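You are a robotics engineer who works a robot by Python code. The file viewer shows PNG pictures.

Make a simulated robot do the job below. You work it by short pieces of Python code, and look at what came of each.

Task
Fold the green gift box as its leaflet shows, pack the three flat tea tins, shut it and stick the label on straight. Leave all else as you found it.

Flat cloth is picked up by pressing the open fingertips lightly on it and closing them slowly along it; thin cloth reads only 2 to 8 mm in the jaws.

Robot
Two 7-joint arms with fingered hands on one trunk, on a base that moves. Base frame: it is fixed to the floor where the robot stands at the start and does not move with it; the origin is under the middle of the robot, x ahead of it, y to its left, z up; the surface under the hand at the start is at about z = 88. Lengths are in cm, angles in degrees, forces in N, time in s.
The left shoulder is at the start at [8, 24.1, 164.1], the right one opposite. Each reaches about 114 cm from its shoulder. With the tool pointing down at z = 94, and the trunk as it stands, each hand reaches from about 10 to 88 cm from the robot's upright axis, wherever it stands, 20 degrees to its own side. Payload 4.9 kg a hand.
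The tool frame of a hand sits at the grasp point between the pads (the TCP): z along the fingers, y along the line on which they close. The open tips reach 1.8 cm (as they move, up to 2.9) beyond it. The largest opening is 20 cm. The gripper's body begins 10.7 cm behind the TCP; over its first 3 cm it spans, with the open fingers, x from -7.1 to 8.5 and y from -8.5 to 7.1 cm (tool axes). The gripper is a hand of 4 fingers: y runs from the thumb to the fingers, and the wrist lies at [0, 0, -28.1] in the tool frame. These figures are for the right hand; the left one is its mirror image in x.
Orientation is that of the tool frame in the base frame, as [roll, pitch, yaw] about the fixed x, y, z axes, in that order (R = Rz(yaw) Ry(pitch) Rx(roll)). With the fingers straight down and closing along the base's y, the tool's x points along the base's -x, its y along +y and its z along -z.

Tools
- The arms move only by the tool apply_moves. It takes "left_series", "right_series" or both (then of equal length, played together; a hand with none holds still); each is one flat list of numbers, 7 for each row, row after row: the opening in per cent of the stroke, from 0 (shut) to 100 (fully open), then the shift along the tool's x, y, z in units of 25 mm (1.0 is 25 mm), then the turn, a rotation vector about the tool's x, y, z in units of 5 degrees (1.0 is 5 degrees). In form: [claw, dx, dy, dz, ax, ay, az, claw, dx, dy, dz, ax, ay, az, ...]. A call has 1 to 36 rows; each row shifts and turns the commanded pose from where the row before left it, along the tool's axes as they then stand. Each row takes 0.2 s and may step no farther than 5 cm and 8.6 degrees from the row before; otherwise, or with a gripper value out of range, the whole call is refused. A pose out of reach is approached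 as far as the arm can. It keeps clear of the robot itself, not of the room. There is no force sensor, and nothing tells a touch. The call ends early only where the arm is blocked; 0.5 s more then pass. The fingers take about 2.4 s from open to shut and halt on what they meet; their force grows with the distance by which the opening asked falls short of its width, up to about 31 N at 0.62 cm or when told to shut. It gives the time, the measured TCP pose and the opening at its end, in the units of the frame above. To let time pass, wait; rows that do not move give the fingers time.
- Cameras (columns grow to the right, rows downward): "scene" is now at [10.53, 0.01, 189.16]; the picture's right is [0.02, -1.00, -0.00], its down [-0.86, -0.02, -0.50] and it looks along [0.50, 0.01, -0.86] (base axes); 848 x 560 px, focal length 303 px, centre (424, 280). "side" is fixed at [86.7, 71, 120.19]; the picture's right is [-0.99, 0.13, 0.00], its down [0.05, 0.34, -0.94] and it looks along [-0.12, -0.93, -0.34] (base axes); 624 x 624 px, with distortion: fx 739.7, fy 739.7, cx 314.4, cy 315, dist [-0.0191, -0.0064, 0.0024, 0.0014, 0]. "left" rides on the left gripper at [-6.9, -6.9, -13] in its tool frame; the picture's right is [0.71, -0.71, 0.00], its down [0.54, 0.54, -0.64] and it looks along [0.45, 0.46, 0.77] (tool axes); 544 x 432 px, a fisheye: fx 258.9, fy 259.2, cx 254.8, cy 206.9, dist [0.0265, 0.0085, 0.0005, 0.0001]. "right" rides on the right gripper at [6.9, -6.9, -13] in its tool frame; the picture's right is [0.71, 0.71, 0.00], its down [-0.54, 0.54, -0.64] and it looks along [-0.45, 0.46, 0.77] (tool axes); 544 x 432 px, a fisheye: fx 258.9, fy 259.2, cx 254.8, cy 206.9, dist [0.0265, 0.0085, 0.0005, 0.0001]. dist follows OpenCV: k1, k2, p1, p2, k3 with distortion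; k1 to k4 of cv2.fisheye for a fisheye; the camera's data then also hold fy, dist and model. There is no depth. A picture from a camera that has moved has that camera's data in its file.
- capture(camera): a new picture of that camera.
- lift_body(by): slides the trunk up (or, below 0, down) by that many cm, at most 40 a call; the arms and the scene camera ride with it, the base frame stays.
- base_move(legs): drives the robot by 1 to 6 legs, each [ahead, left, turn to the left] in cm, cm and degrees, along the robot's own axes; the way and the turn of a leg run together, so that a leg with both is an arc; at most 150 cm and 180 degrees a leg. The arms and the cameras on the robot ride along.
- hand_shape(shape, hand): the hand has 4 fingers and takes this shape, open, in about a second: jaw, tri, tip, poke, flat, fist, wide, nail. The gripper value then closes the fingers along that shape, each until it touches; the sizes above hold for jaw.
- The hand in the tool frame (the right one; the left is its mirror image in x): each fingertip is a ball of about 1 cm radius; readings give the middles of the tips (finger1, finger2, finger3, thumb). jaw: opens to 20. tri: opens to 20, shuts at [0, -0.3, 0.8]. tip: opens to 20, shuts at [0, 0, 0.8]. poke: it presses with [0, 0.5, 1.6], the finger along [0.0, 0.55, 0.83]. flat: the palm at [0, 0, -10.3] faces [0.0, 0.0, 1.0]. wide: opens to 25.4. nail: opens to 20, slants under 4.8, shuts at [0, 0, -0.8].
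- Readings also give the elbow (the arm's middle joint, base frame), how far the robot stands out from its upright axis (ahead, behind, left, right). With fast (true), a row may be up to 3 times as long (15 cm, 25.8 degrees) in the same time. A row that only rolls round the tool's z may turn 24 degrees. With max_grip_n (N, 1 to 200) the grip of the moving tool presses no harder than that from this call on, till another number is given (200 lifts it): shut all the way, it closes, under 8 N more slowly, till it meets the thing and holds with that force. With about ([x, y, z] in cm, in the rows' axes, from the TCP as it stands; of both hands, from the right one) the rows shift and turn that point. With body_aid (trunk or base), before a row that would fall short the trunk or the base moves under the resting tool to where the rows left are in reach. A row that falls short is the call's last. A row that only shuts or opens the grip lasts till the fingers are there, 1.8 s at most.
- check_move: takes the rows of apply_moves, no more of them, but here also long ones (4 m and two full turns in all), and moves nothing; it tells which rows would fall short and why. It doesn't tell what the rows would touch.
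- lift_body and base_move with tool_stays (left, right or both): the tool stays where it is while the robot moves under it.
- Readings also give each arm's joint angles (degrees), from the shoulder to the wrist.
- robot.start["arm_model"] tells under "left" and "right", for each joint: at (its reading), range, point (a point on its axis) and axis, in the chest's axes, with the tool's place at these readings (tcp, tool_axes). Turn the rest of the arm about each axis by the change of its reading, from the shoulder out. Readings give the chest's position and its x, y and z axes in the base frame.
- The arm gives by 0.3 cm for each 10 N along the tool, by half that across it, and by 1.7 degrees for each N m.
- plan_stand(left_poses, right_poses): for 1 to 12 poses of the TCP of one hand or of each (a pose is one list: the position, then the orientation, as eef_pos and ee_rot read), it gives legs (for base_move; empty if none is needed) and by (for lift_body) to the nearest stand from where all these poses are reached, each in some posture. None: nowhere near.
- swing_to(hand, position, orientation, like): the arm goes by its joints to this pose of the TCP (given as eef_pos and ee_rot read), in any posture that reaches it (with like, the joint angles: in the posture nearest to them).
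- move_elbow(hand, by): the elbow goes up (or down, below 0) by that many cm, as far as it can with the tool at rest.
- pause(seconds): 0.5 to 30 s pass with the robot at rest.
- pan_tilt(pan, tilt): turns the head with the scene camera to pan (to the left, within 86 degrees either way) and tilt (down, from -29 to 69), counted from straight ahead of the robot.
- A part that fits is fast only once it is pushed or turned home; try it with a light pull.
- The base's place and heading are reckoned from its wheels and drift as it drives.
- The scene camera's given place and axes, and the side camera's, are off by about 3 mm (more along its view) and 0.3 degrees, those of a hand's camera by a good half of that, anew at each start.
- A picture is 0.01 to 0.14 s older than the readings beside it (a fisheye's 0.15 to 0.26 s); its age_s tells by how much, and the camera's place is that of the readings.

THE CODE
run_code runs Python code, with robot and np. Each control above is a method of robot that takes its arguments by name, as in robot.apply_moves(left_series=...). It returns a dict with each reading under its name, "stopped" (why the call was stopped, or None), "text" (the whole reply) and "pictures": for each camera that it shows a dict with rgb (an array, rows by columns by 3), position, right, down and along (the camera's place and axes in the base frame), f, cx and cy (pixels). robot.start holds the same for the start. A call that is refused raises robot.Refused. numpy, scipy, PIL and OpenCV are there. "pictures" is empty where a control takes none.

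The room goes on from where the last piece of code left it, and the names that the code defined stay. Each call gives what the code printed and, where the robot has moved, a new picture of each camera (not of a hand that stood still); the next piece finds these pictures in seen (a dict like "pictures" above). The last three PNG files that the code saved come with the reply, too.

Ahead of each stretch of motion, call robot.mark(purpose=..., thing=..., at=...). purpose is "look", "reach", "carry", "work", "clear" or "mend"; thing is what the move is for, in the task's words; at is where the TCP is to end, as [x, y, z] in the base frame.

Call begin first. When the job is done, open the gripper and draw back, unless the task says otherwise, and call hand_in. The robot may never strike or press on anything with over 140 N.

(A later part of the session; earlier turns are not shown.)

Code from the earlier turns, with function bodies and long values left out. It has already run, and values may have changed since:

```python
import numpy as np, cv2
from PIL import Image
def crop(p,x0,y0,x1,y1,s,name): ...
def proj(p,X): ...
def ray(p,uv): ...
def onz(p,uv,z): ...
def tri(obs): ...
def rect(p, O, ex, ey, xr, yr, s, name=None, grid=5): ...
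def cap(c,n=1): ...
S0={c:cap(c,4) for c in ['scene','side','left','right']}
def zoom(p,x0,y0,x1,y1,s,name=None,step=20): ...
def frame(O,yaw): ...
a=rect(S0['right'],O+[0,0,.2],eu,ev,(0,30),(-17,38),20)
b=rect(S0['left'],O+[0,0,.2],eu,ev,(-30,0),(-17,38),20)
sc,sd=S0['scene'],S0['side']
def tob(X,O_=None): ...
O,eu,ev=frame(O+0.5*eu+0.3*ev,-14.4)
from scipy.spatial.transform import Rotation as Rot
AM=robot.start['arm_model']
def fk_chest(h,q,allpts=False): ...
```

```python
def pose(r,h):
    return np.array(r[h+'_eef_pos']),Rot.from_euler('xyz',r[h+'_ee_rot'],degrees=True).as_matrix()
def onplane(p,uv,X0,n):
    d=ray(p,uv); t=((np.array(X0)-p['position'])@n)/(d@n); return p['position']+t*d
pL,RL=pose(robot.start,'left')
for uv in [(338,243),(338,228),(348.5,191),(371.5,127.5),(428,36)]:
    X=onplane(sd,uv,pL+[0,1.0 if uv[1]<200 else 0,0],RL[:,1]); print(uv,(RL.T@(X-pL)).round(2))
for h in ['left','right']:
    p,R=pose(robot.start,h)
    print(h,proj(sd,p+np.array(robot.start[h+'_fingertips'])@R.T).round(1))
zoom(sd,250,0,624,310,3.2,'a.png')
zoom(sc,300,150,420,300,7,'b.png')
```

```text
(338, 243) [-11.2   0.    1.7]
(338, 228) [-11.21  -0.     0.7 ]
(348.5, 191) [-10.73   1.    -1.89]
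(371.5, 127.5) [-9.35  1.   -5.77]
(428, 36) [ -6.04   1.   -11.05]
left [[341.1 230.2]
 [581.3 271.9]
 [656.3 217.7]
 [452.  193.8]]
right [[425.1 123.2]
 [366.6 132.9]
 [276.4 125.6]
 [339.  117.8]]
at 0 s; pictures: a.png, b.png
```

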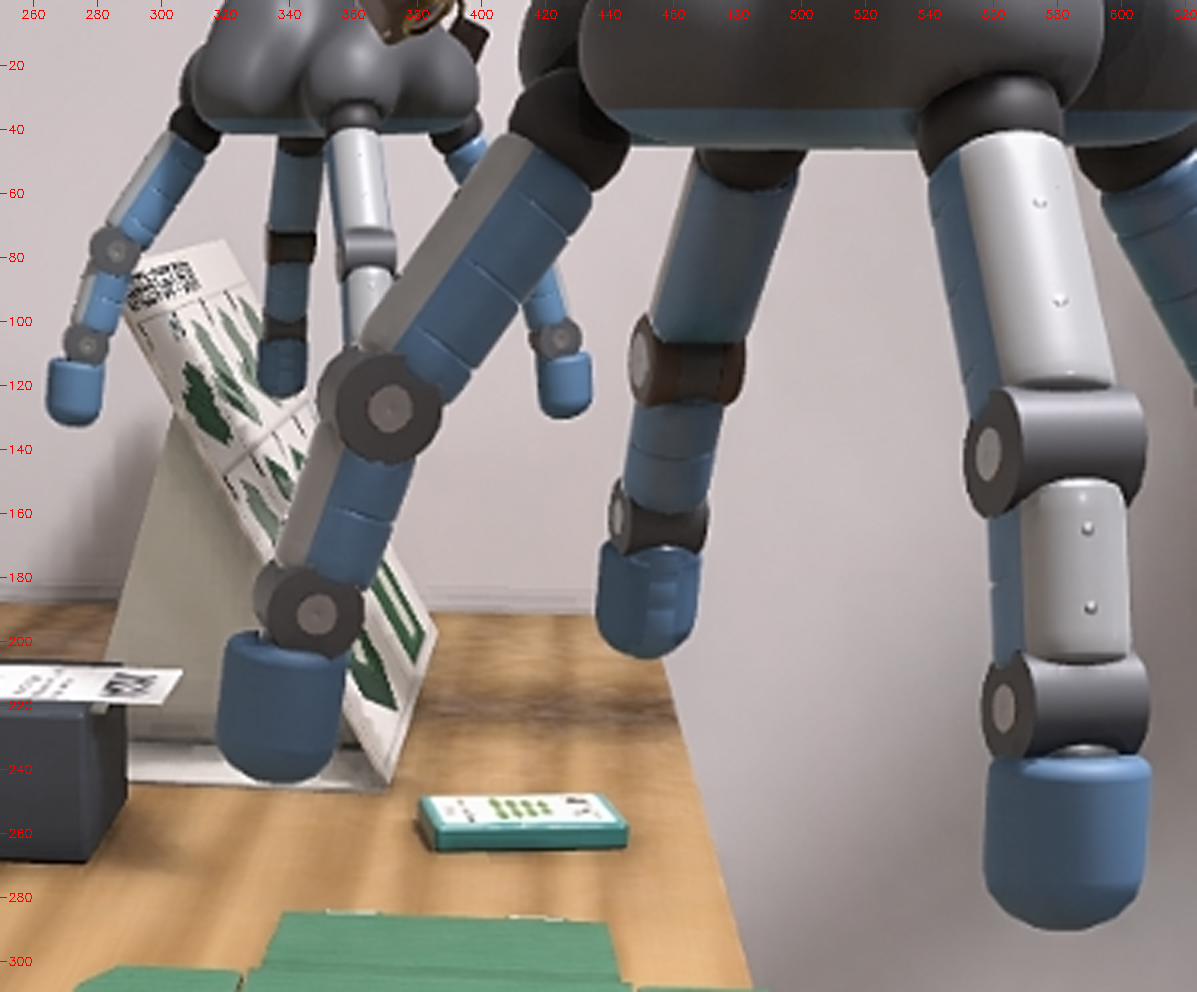

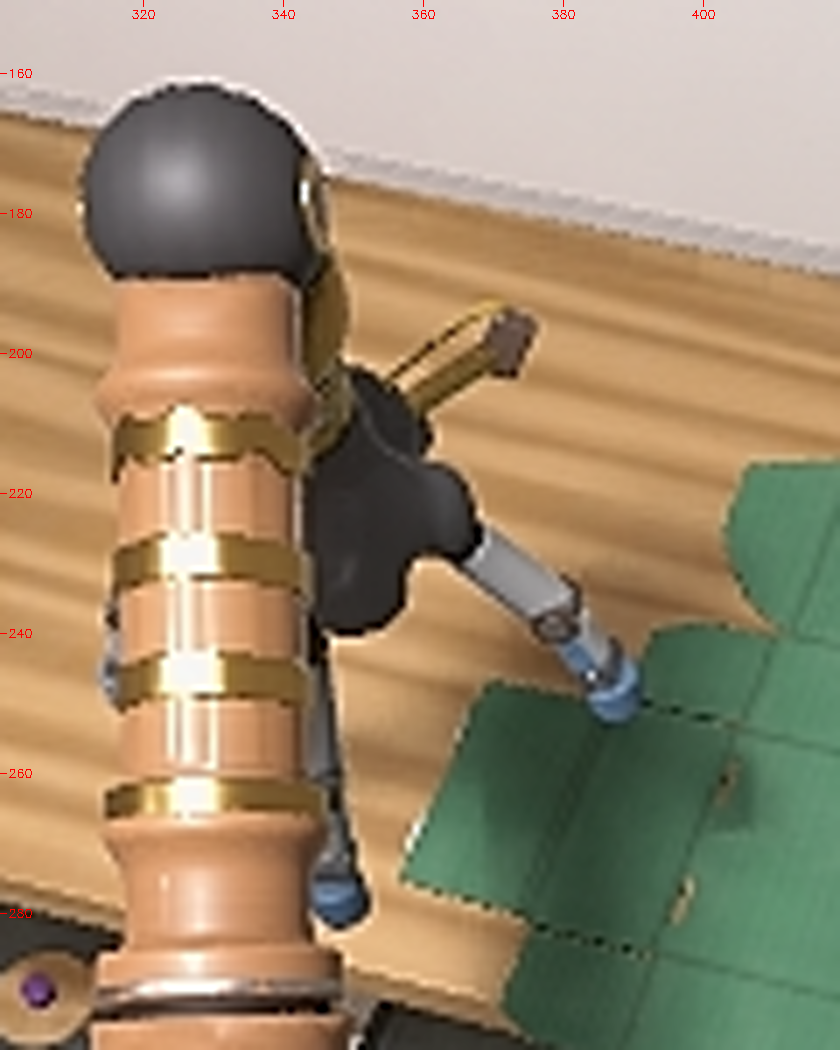

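```python
from scipy.spatial.transform import Slerp
EZ=np.array([0,0,1.])
def B(u,v,h): return O+u*eu+v*ev+h*EZ
def Bd(u,v,h): return u*eu+v*ev+h*EZ
def toB(X): 
    d=np.array(X)-O; return np.stack([d@eu,d@ev,d@EZ],-1)
def unit(v): v=np.array(v,float); return v/np.linalg.norm(v)
def Rzy(z,y):
    z=unit(z); y=np.array(y,float); y=unit(y-(y@z)*z); return np.stack([np.cross(y,z),y,z],1)
CMD={h:[*pose(robot.start,h),100.] for h in ['left','right']}
LAST=robot.start
def ang(Ra,Rb): return np.degrees(Rot.from_matrix(Ra.T@Rb).magnitude())
def seg(a,b,step=3.5,rstep=7.0,n=None,ease=True):
    (p0,R0,c0),(p1,R1,c1)=a,b
    k=1.0
    if n is None:
        n=max(1,int(np.ceil(max(np.linalg.norm(p1-p0)/step,ang(R0,R1)/rstep))))
    w=Rot.from_matrix(R0.T@R1).as_rotvec()
    return [[p0+(p1-p0)*t,R0@Rot.from_rotvec(w*t).as_matrix(),c0+(c1-c0)*t] for t in np.arange(1,n+1)/n]
def path(h,wps,step=3.5,rstep=7.0,start=None):
    cur=start or CMD[h]; out=[]
    for w in wps:
        p=cur[0] if w[0] is None else np.array(w[0],float); R=cur[1] if w[1] is None else w[1]; c=cur[2] if w[2] is None else w[2]
        kw=dict(step=step,rstep=rstep); 
        if len(w)>3: kw.update(w[3])
        out+=seg(cur,[p,R,c],**kw); cur=[p,R,c]
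    return out
def rows(cur,ps):
    out=[]; p,R=cur[0],cur[1]
    for q,S,c in ps:
        d=R.T@(q-p)/2.5; w=np.degrees(Rot.from_matrix(R.T@S).as_rotvec())/5
        out+=[float(np.clip(c,0,100)),*map(float,d),*map(float,w)]; p,R=q,S
    return out
def report(r,hs=('left','right')):
    for h in hs:
        p,R=pose(r,h)
        print(h,'tcp',toB(p).round(2),'err',(toB(p)-toB(CMD[h][0])).round(2),'rot err %.1f'%ang(R,CMD[h][1]),'gap',r[h+'_finger_gap'],r[h+'_shape'],'q',r[h+'_joint angles'])
    print('t',r['time_s'],'stopped',r['stopped'],'chest',r['chest position'])
def pad(L,R):
    n=max(len(L or []),len(R or []))
    if L: L=L+[L[-1]]*(n-len(L))
    if R: R=R+[R[-1]]*(n-len(R))
    return L,R,n
def go(L=None,R=None,quiet=False,**kw):
    global LAST
    L,R,n=pad(L,R)
    for i in range(0,n,36):
        a={}
        if L: a['left_series']=rows(CMD['left'],L[i:i+36])
        if R: a['right_series']=rows(CMD['right'],R[i:i+36])
        r=robot.apply_moves(**a,**kw); LAST=r
        if L: CMD['left']=list(L[i:i+36][-1])
        if R: CMD['right']=list(R[i:i+36][-1])
        if r['stopped']:
            print('STOPPED',r['text']); break
    if not quiet: report(r,[h for h,x in (('left',L),('right',R)) if x])
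    return r
def chk(L=None,R=None):
    L,R,n=pad(L,R); a={}
    if n>36:
        idx=np.unique(np.linspace(0,n-1,36).round().astype(int))
        L=L and [L[i] for i in idx]; R=R and [R[i] for i in idx]
    if L: a['left_series']=rows(CMD['left'],L)
    if R: a['right_series']=rows(CMD['right'],R)
    r=robot.check_move(**a); print(r['text']); return r
Rlook=Rot.from_euler('z',-84,degrees=True).as_matrix()@CMD['right'][1]
pl=path('right',[(B(56,-8,16),Rlook,0)])
print(len(pl)); r=chk(R=pl); print(r.keys())
```

```text
12
every row is in reach
right fingertips at the last pose, as now bent (base frame): [[47.1, -41.6, 103.1], [59.0, -51.3, 103.1], [49.3, -63.3, 103.1], [37.3, -53.6, 103.1]]
dict_keys(['stopped', 'text', 'every row is in reach', 'right fingertips at the last pose, as now bent (base frame)', 'pictures'])
at 0 s; pictures: scene, side
```

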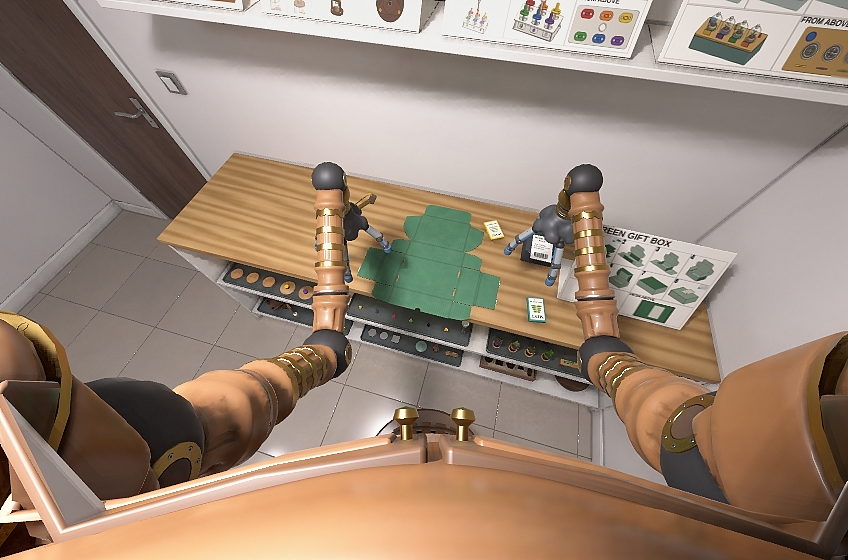

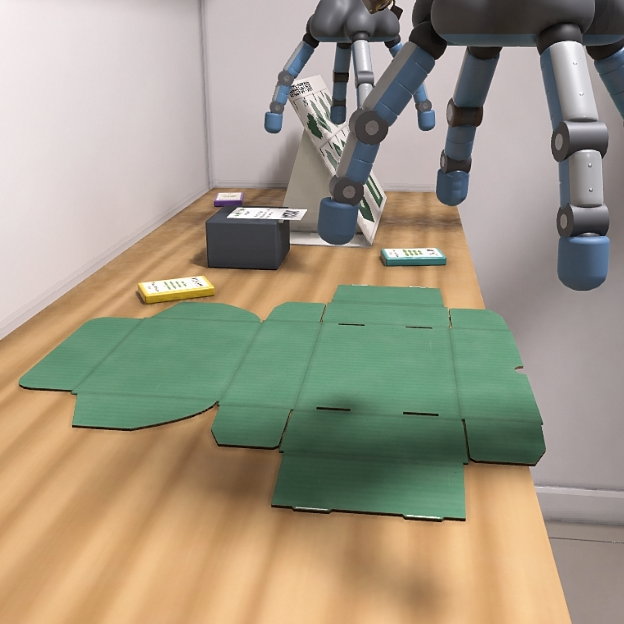

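```python
tgt=B(54,-8,16.5)
pl=path('right',[(tgt,Rlook,0)])
for w in pl: w[2]=0
robot.mark(purpose='look',thing='leaflet of the green gift box',at=tgt.round(1).tolist())
r=go(R=pl)
print(r['right_fingertips'])
pr=cap('right',4)
BLf=np.array([61.26,-47.87,88.8]); BRf=np.array([50.5,-87.5,88.8]); TRf=np.array([64.5,-91.5,115.0])
lx=unit(BRf-BLf); ly=unit((TRf-BRf)-((TRf-BRf)@lx)*lx)
rect(pr,BLf,lx,ly,(-2,44),(-2,33),28,'a.png',0)
```

```text
right tcp [53.84 -7.97 16.53] err [-0.16  0.03  0.03] rot err 0.4 gap 11.65 jaw q [53.3, 6.1, -21.5, 107.8, 2.9, -113.3, -36.7]
t 3.6 stopped None chest [0.69, -0.11, 164.02]
[[6.56, -0.02, 0.77], [-0.05, 6.43, 0.81], [-6.54, 0.05, 0.89], [-0.03, -7.09, 0.77]]
at 4 s; pictures: scene, right, side, a.png
```

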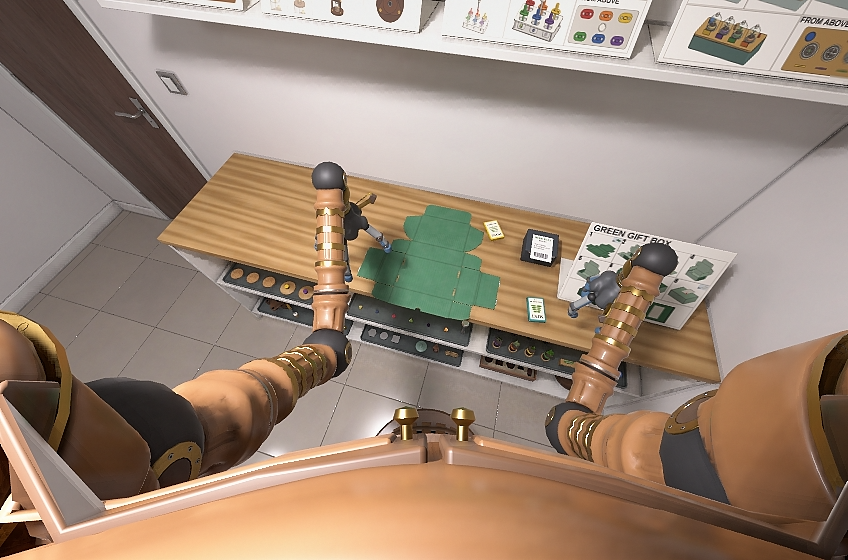

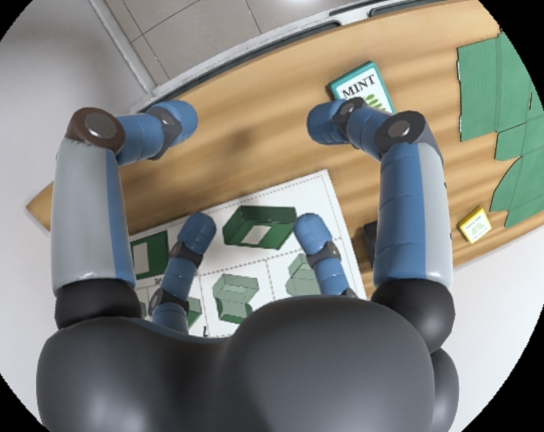

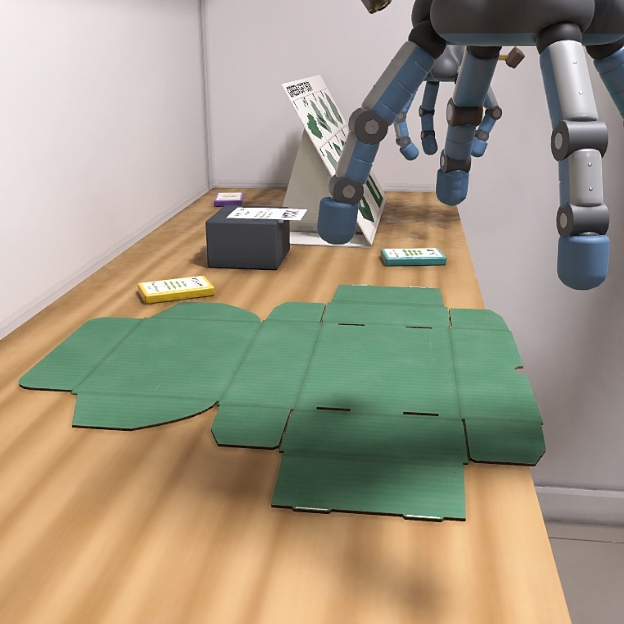

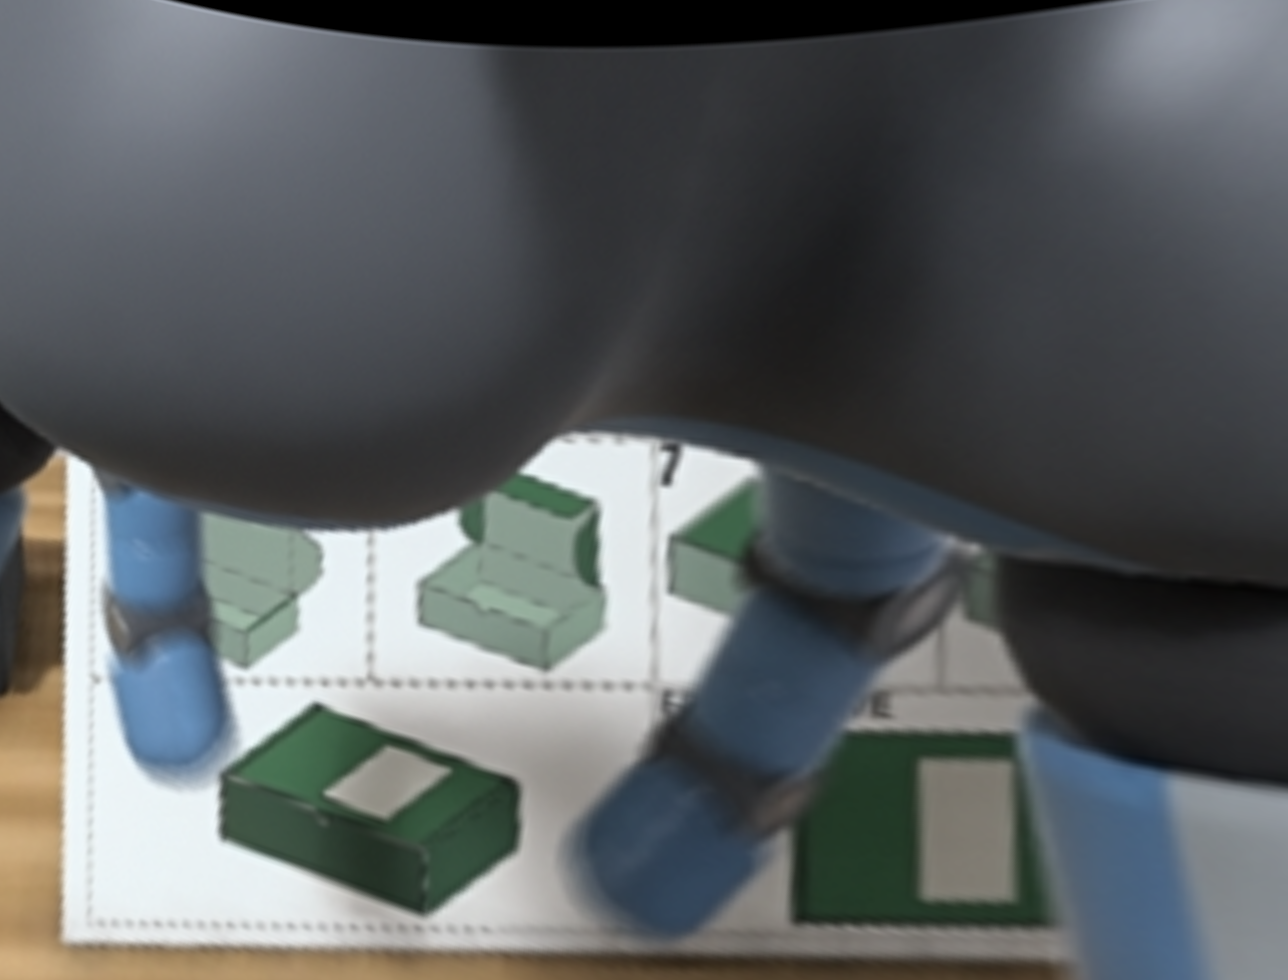

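```python
r=robot.capture(camera='right'); print(r['text'])
pr=r['pictures']['right']
rect(pr,BLf,lx,ly,(-2,44),(-2,33),28,'a.png',0)
s=cap('scene',4)
rect(s,BLf+[1,-0.3,0],lx,ly,(-2,44),(-2,33),28,'b.png',0)
zoom(cap('side',2),370,0,540,180,5,'c.png')
```

```text
taken
at 7 s; pictures: a.png, b.png, c.png
```

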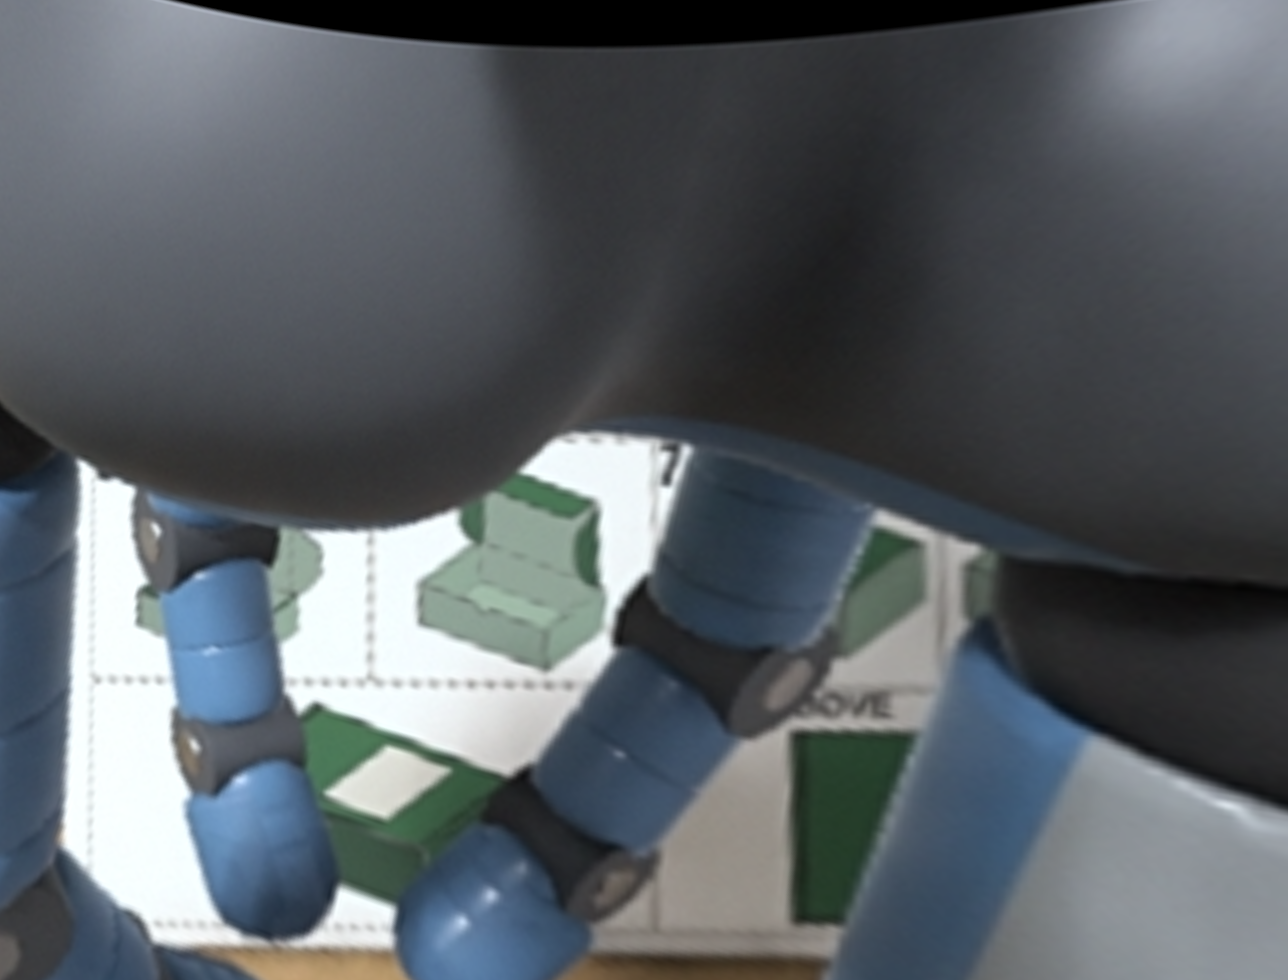

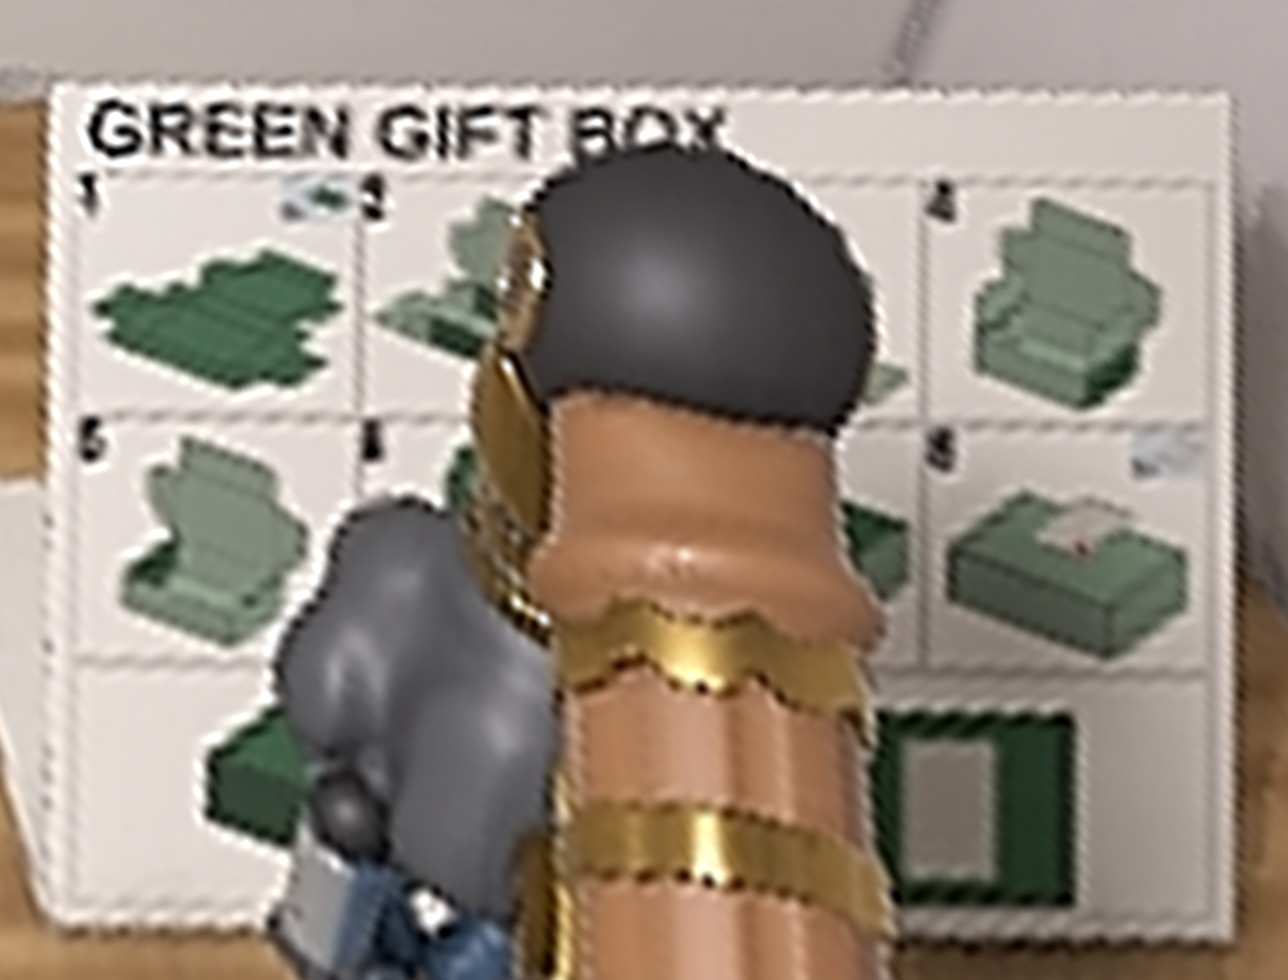

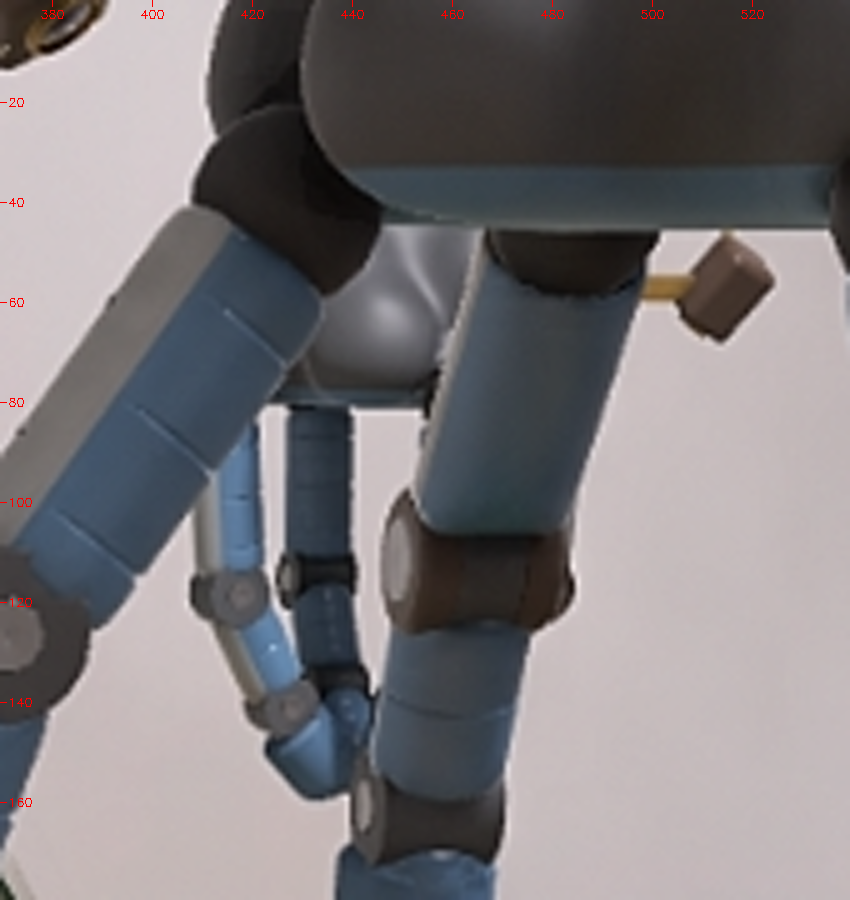

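```python
pR,RR=pose(LAST,'right')
s=cap('side',1)
for uv in [(417.5,118.5),(427.5,141),(434,153),(414,76)]:
    X=onplane(s,uv,pR-RR[:,0]*np.sign(RR[1,0])*-1.0,RR[:,0]); print(uv,(RR.T@(X-pR)).round(2))
print(proj(s,[pR,pR+RR@[0,1,.8],pR+RR@[0,5.5,-11.3]]))
rect(S0['scene'],BLf+[1,-0.3,0],lx,ly,(-2,44),(-2,33),28,'b.png',0)
zoom(cap('right',3),0,0,544,432,2,'a.png',50)
```

```text
(417.5, 118.5) [ 1.    5.2  -4.67]
(427.5, 141) [ 1.    3.27 -1.04]
(434, 153) [1.   2.02 0.94]
(414, 76) [  1.     6.12 -11.27]
[[443.3775698  146.24961001]
 [437.50664648 151.25893099]
 [415.46174427  75.64367905]]
at 7 s; pictures: b.png, a.png
```

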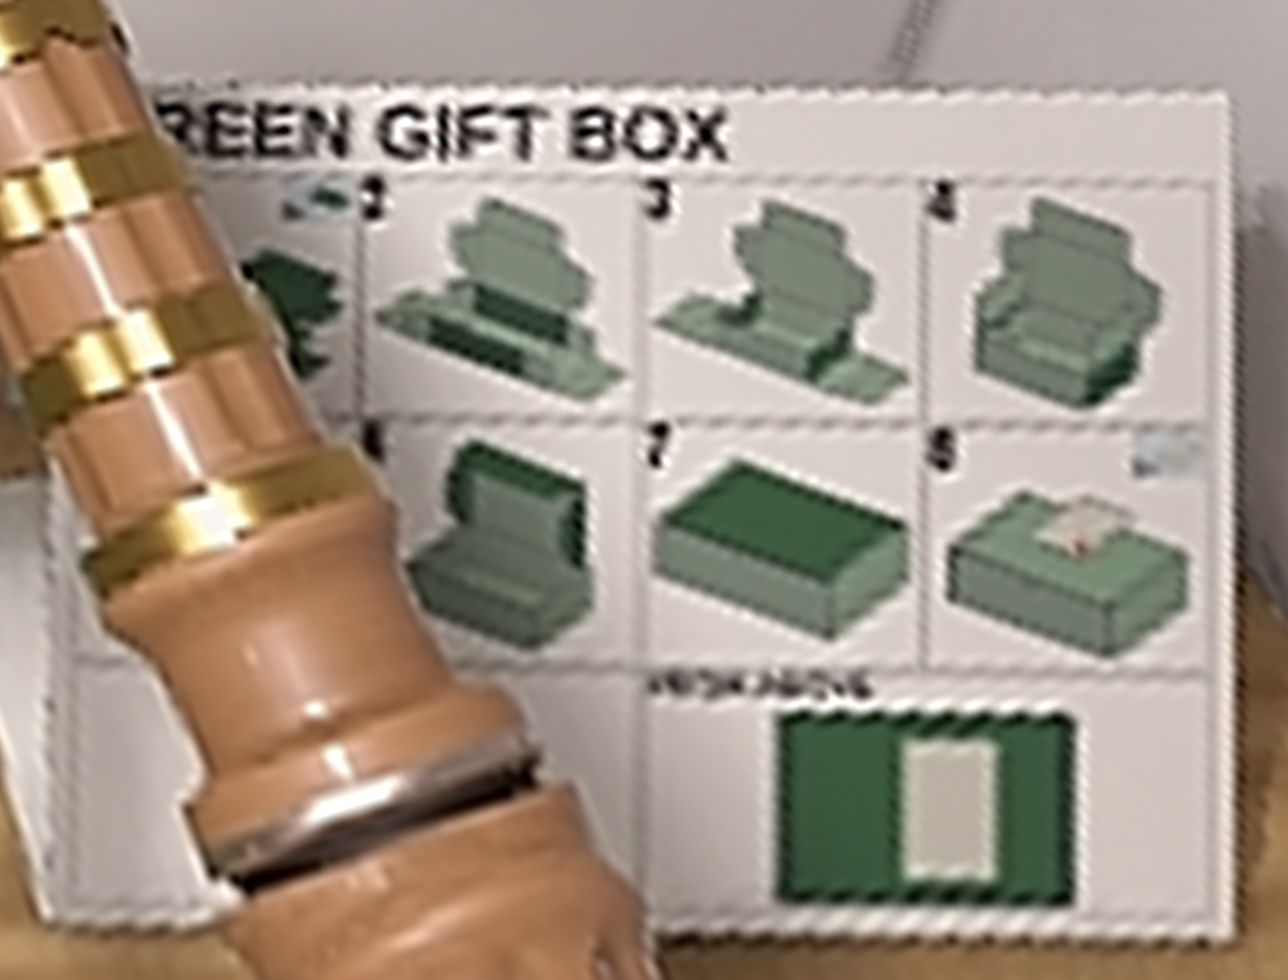

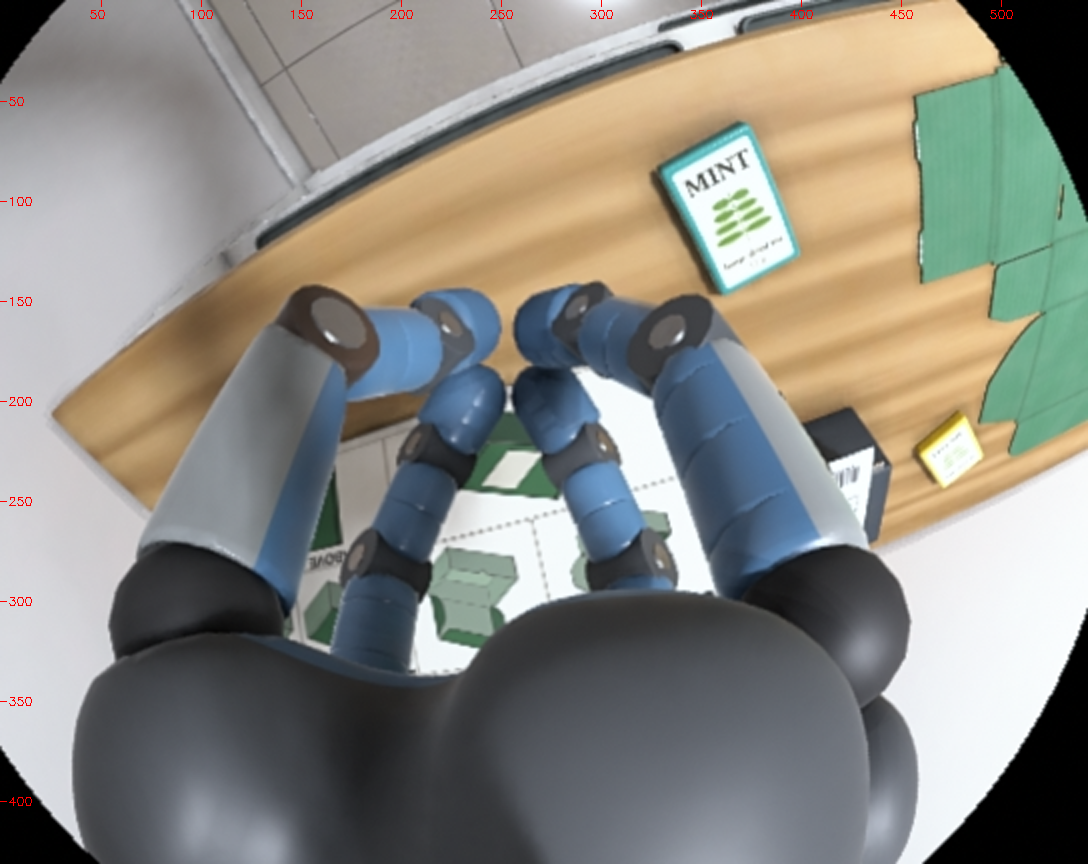

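```python
robot.mark(purpose='reach',thing='green gift box',at=B(-25,18,22).round(1).tolist())
def sync(r,hs=('left','right')):
    global LAST
    LAST=r
    for h in hs:
        p,R=pose(r,h); CMD[h][0]=p; CMD[h][1]=R
r=robot.base_move(legs=[[20.3,15.3,-14.2]])
sync(r); report(r); print(r['text'])
print(toB(np.array([*r['robot x, y, heading'][:2],88])))
```

```text
left tcp [-26.11  17.41  21.64] err [0. 0. 0.] rot err 0.0 gap 19.99 jaw q [-6.8, 21.7, 9.4, 94.0, -3.9, -115.3, 86.4]
right tcp [49.09 -0.43 16.37] err [0. 0. 0.] rot err 0.0 gap 0.02 jaw q [53.2, 6.2, -21.6, 107.7, 2.8, -113.4, -36.7]
t 9.4 stopped None chest [22.35, 12.59, 164.09]
time_s: 9.4
left_eef_pos: [93.32, 20.7, 109.64]
left_ee_rot: [179.9, -0.2, 166.5]
left_finger_gap: 19.99
left_shape: jaw
left_fingertips: [[-11.02, 0.09, 0.83], [0.08, 11.02, 0.88], [11.06, -0.03, 0.71], [-0.04, -11.02, 0.83]]
left_joint angles: [-6.8, 21.7, 9.4, 94.0, -3.9, -115.3, 86.4]
left_elbow: [54.64, 27.97, 124.21]
right_eef_pos: [57.34, -47.7, 104.37]
right_ee_rot: [180.0, -0.2, 82.6]
right_finger_gap: 0.02
right_shape: jaw
right_fingertips: [[0.98, 0.05, 0.85], [-0.07, 0.89, 0.97], [-0.93, -0.04, 0.86], [-0.01, -0.91, 0.77]]
right_joint angles: [53.2, 6.2, -21.6, 107.7, 2.8, -113.4, -36.7]
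right_elbow: [28.3, -19.9, 120.11]
trunk travel left (down, up): [-65.9, 18.1]
robot x, y, heading: [21.73, 12.77, -13.5]
stands out: [79.9, 30.0, 36.6, 57.7]
chest position: [22.35, 12.59, 164.09]
chest axes: [[0.9721, -0.2347, -0.0042], [0.2347, 0.9721, 0.0004], [0.004, -0.0014, 1.0]]
head pan, tilt: [1.3, 59.6]
[ -0.62318478 -49.96182766   0.        ]
at 9 s; pictures: scene, right, left, side
```

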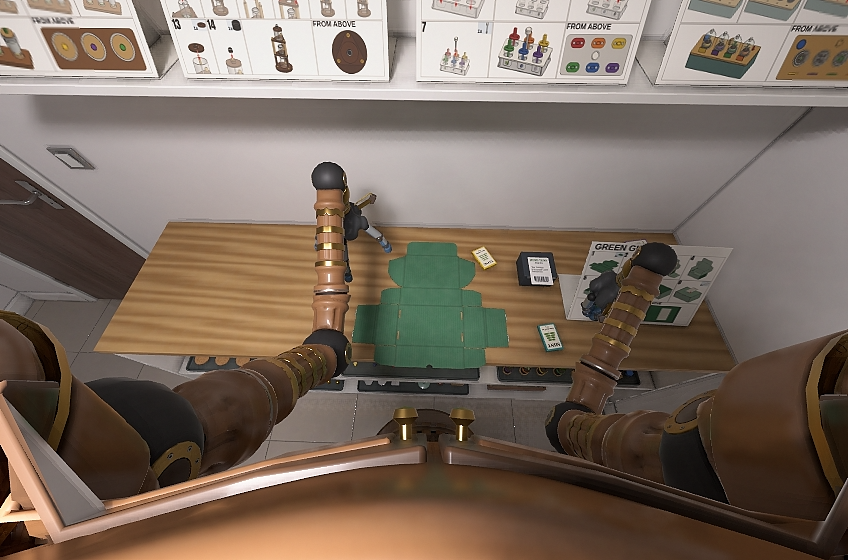

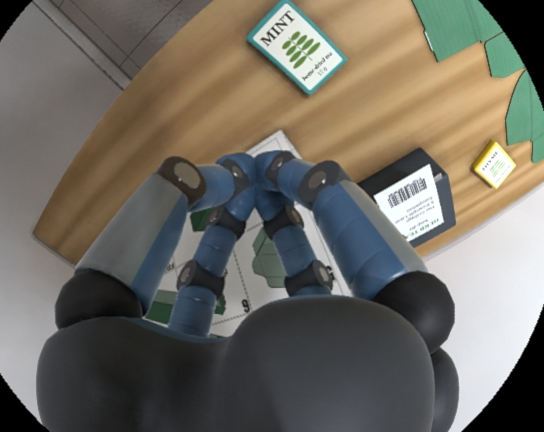

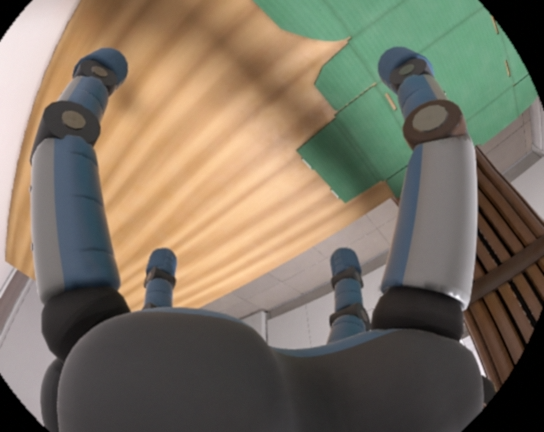

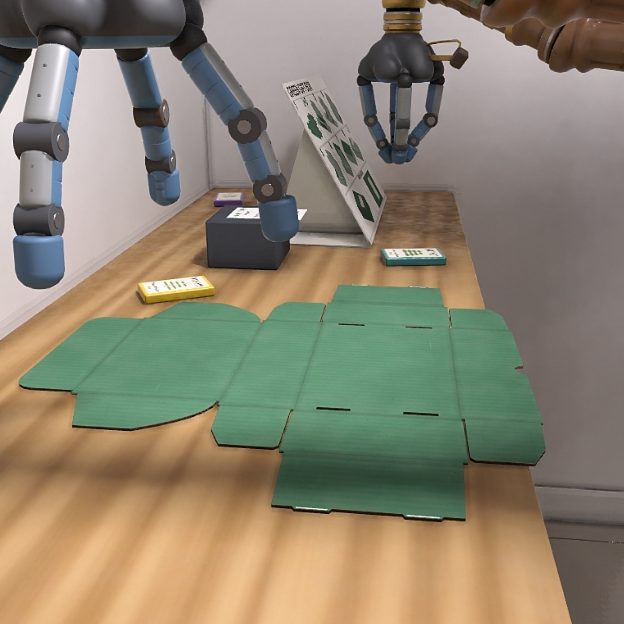

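```python
def mir(P): return [(-a,b) for a,b in P]
def mirv(P): return [(a,-b) for a,b in P]
ear=[(11.6,8.0),(18.8,8.0),(18.8,13.2),(16.3,14.4),(11.6,14.8)]
flap=[(10.8,15.3),(12.3,15.7),(14,17.2),(17.2,21.6),(17.2,27.1),(10.8,29.4)]
side=[(11.85,-7.7),(19.2,-7.7),(19.2,7.7),(11.85,7.7)]
spine=[(19.2,-7.5),(20,-7.5),(20,7.5),(19.2,7.5)]
inner=[(20,-7.4),(27.1,-7.1),(27.1,-5.4),(27.45,-5.3),(27.45,-2.8),(27.1,-2.7),(27.1,2.7),(27.45,2.8),(27.45,5.3),(27.1,5.4),(27.1,7.1),(20,7.4)]
PAN={ # name:(parent, hinge point, axis, polygon)
'base':(None,None,None,[(-11.85,-7.7),(11.85,-7.7),(11.85,7.7),(-11.85,7.7)]),
'front':('base',(0,-7.7),(-1,0),[(-11.6,-7.7),(11.6,-7.7),(11.6,-14.9),(-11.6,-14.9)]),
'back':('base',(0,7.7),(1,0),[(-11.6,7.7),(11.6,7.7),(11.6,15.05),(-11.6,15.05)]),
'feR':('front',(11.6,0),(0,-1),mirv(ear)),'feL':('front',(-11.6,0),(0,1),mir(mirv(ear))),
'beR':('back',(11.6,0),(0,-1),ear),'beL':('back',(-11.6,0),(0,1),mir(ear)),
'lid':('back',(0,15.05),(1,0),[(-10.8,15.05),(10.8,15.05),(10.8,30.05),(-10.8,30.05)]),
'flR':('lid',(10.8,0),(0,-1),flap),'flL':('lid',(-10.8,0),(0,1),mir(flap)),
'tuck':('lid',(0,30.05),(1,0),[(-10.35,30.05),(10.35,30.05),(10.35,34.8),(9.8,36.2),(8.4,36.8),(-8.4,36.8),(-9.8,36.2),(-10.35,34.8)]),
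'sR':('base',(11.85,0),(0,-1),side),'sL':('base',(-11.85,0),(0,1),mir(side)),
'pR':('sR',(19.2,0),(0,-1),spine),'pL':('sL',(-19.2,0),(0,1),mir(spine)),
'iR':('pR',(20,0),(0,-1),inner),'iL':('pL',(-20,0),(0,1),mir(inner))}
HT=0.12
def panelT(A):
    T={}
    for n,(par,hp,ax,poly) in PAN.items():
        if par is None:
            R=Rot.from_euler('z',A.get('yaw',0),degrees=True).as_matrix()@Rot.from_euler('xy',[A.get('rx',0),A.get('ry',0)],degrees=True).as_matrix()
            T[n]=(R,np.array([A.get('du',0),A.get('dv',0),HT+A.get('dh',0)])); continue
        Rp,tp=T[par]; Ri=Rot.from_rotvec(np.array([*ax,0.])*np.radians(A.get(n,0))).as_matrix(); p=np.array([*hp,0.])
        T[n]=(Rp@Ri,tp+Rp@(p-Ri@p))
    return T
def ppt(A,n,u,v,off=0.):
    R,t=panelT(A)[n]; return R@np.array([u,v,off])+t
def W(X): X=np.array(X,float); return O+X[...,0:1]*eu+X[...,1:2]*ev+X[...,2:3]*EZ
def polys(A,off=0.):
    T=panelT(A); return {n:np.array([[a,b,off] for a,b in PAN[n][3]])@T[n][0].T+T[n][1] for n in PAN}
def overlay(p,A,box=None,s=2,name=None,pts=None,col=(255,0,0),off=0.1,only=None,step=20):
    H,Wd=p['rgb'].shape[:2]; x0,y0,x1,y1=box or (0,0,Wd,H)
    im=zoom(p,x0,y0,x1,y1,s,None,step)
    if A is not None:
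      for n,Pn in polys(A,off).items():
        if only and n not in only: continue
        Q=np.vstack([np.linspace(Pn[i],Pn[(i+1)%len(Pn)],8) for i in range(len(Pn))])
        if np.min((W(Q)-p['position'])@p['along'])<-3: continue
        uv=(proj(p,W(Q))-[x0,y0]+.5)*s
        cv2.polylines(im,[np.round(uv*8).astype(np.int32)],True,col,1,cv2.LINE_AA,3)
    if pts is not None:
        for q in (proj(p,pts)-[x0,y0]+.5)*s: cv2.drawMarker(im,tuple(int(round(a)) for a in q),(255,255,0),cv2.MARKER_CROSS,11,1)
    if name: Image.fromarray(im).save(name)
    return im
def tips(r,h):
    p,R=pose(r,h); return p+np.array(r[h+'_fingertips'])@R.T
S1={c:cap(c,3) for c in ['scene','side','left','right']}
overlay(S1['side'],{},None,1.9,'a.png',np.vstack([tips(LAST,'left'),tips(LAST,'right')]),step=50)
a=overlay(S1['left'],{},(230,0,544,230),2.2); b=overlay(S1['right'],{},(380,0,544,230),2.2)
Image.fromarray(np.hstack([a,b])).save('b.png')
overlay(S1['scene'],{},(335,225,565,385),5,'c.png')
```

```text
at 9 s; pictures: a.png, b.png, c.png
```

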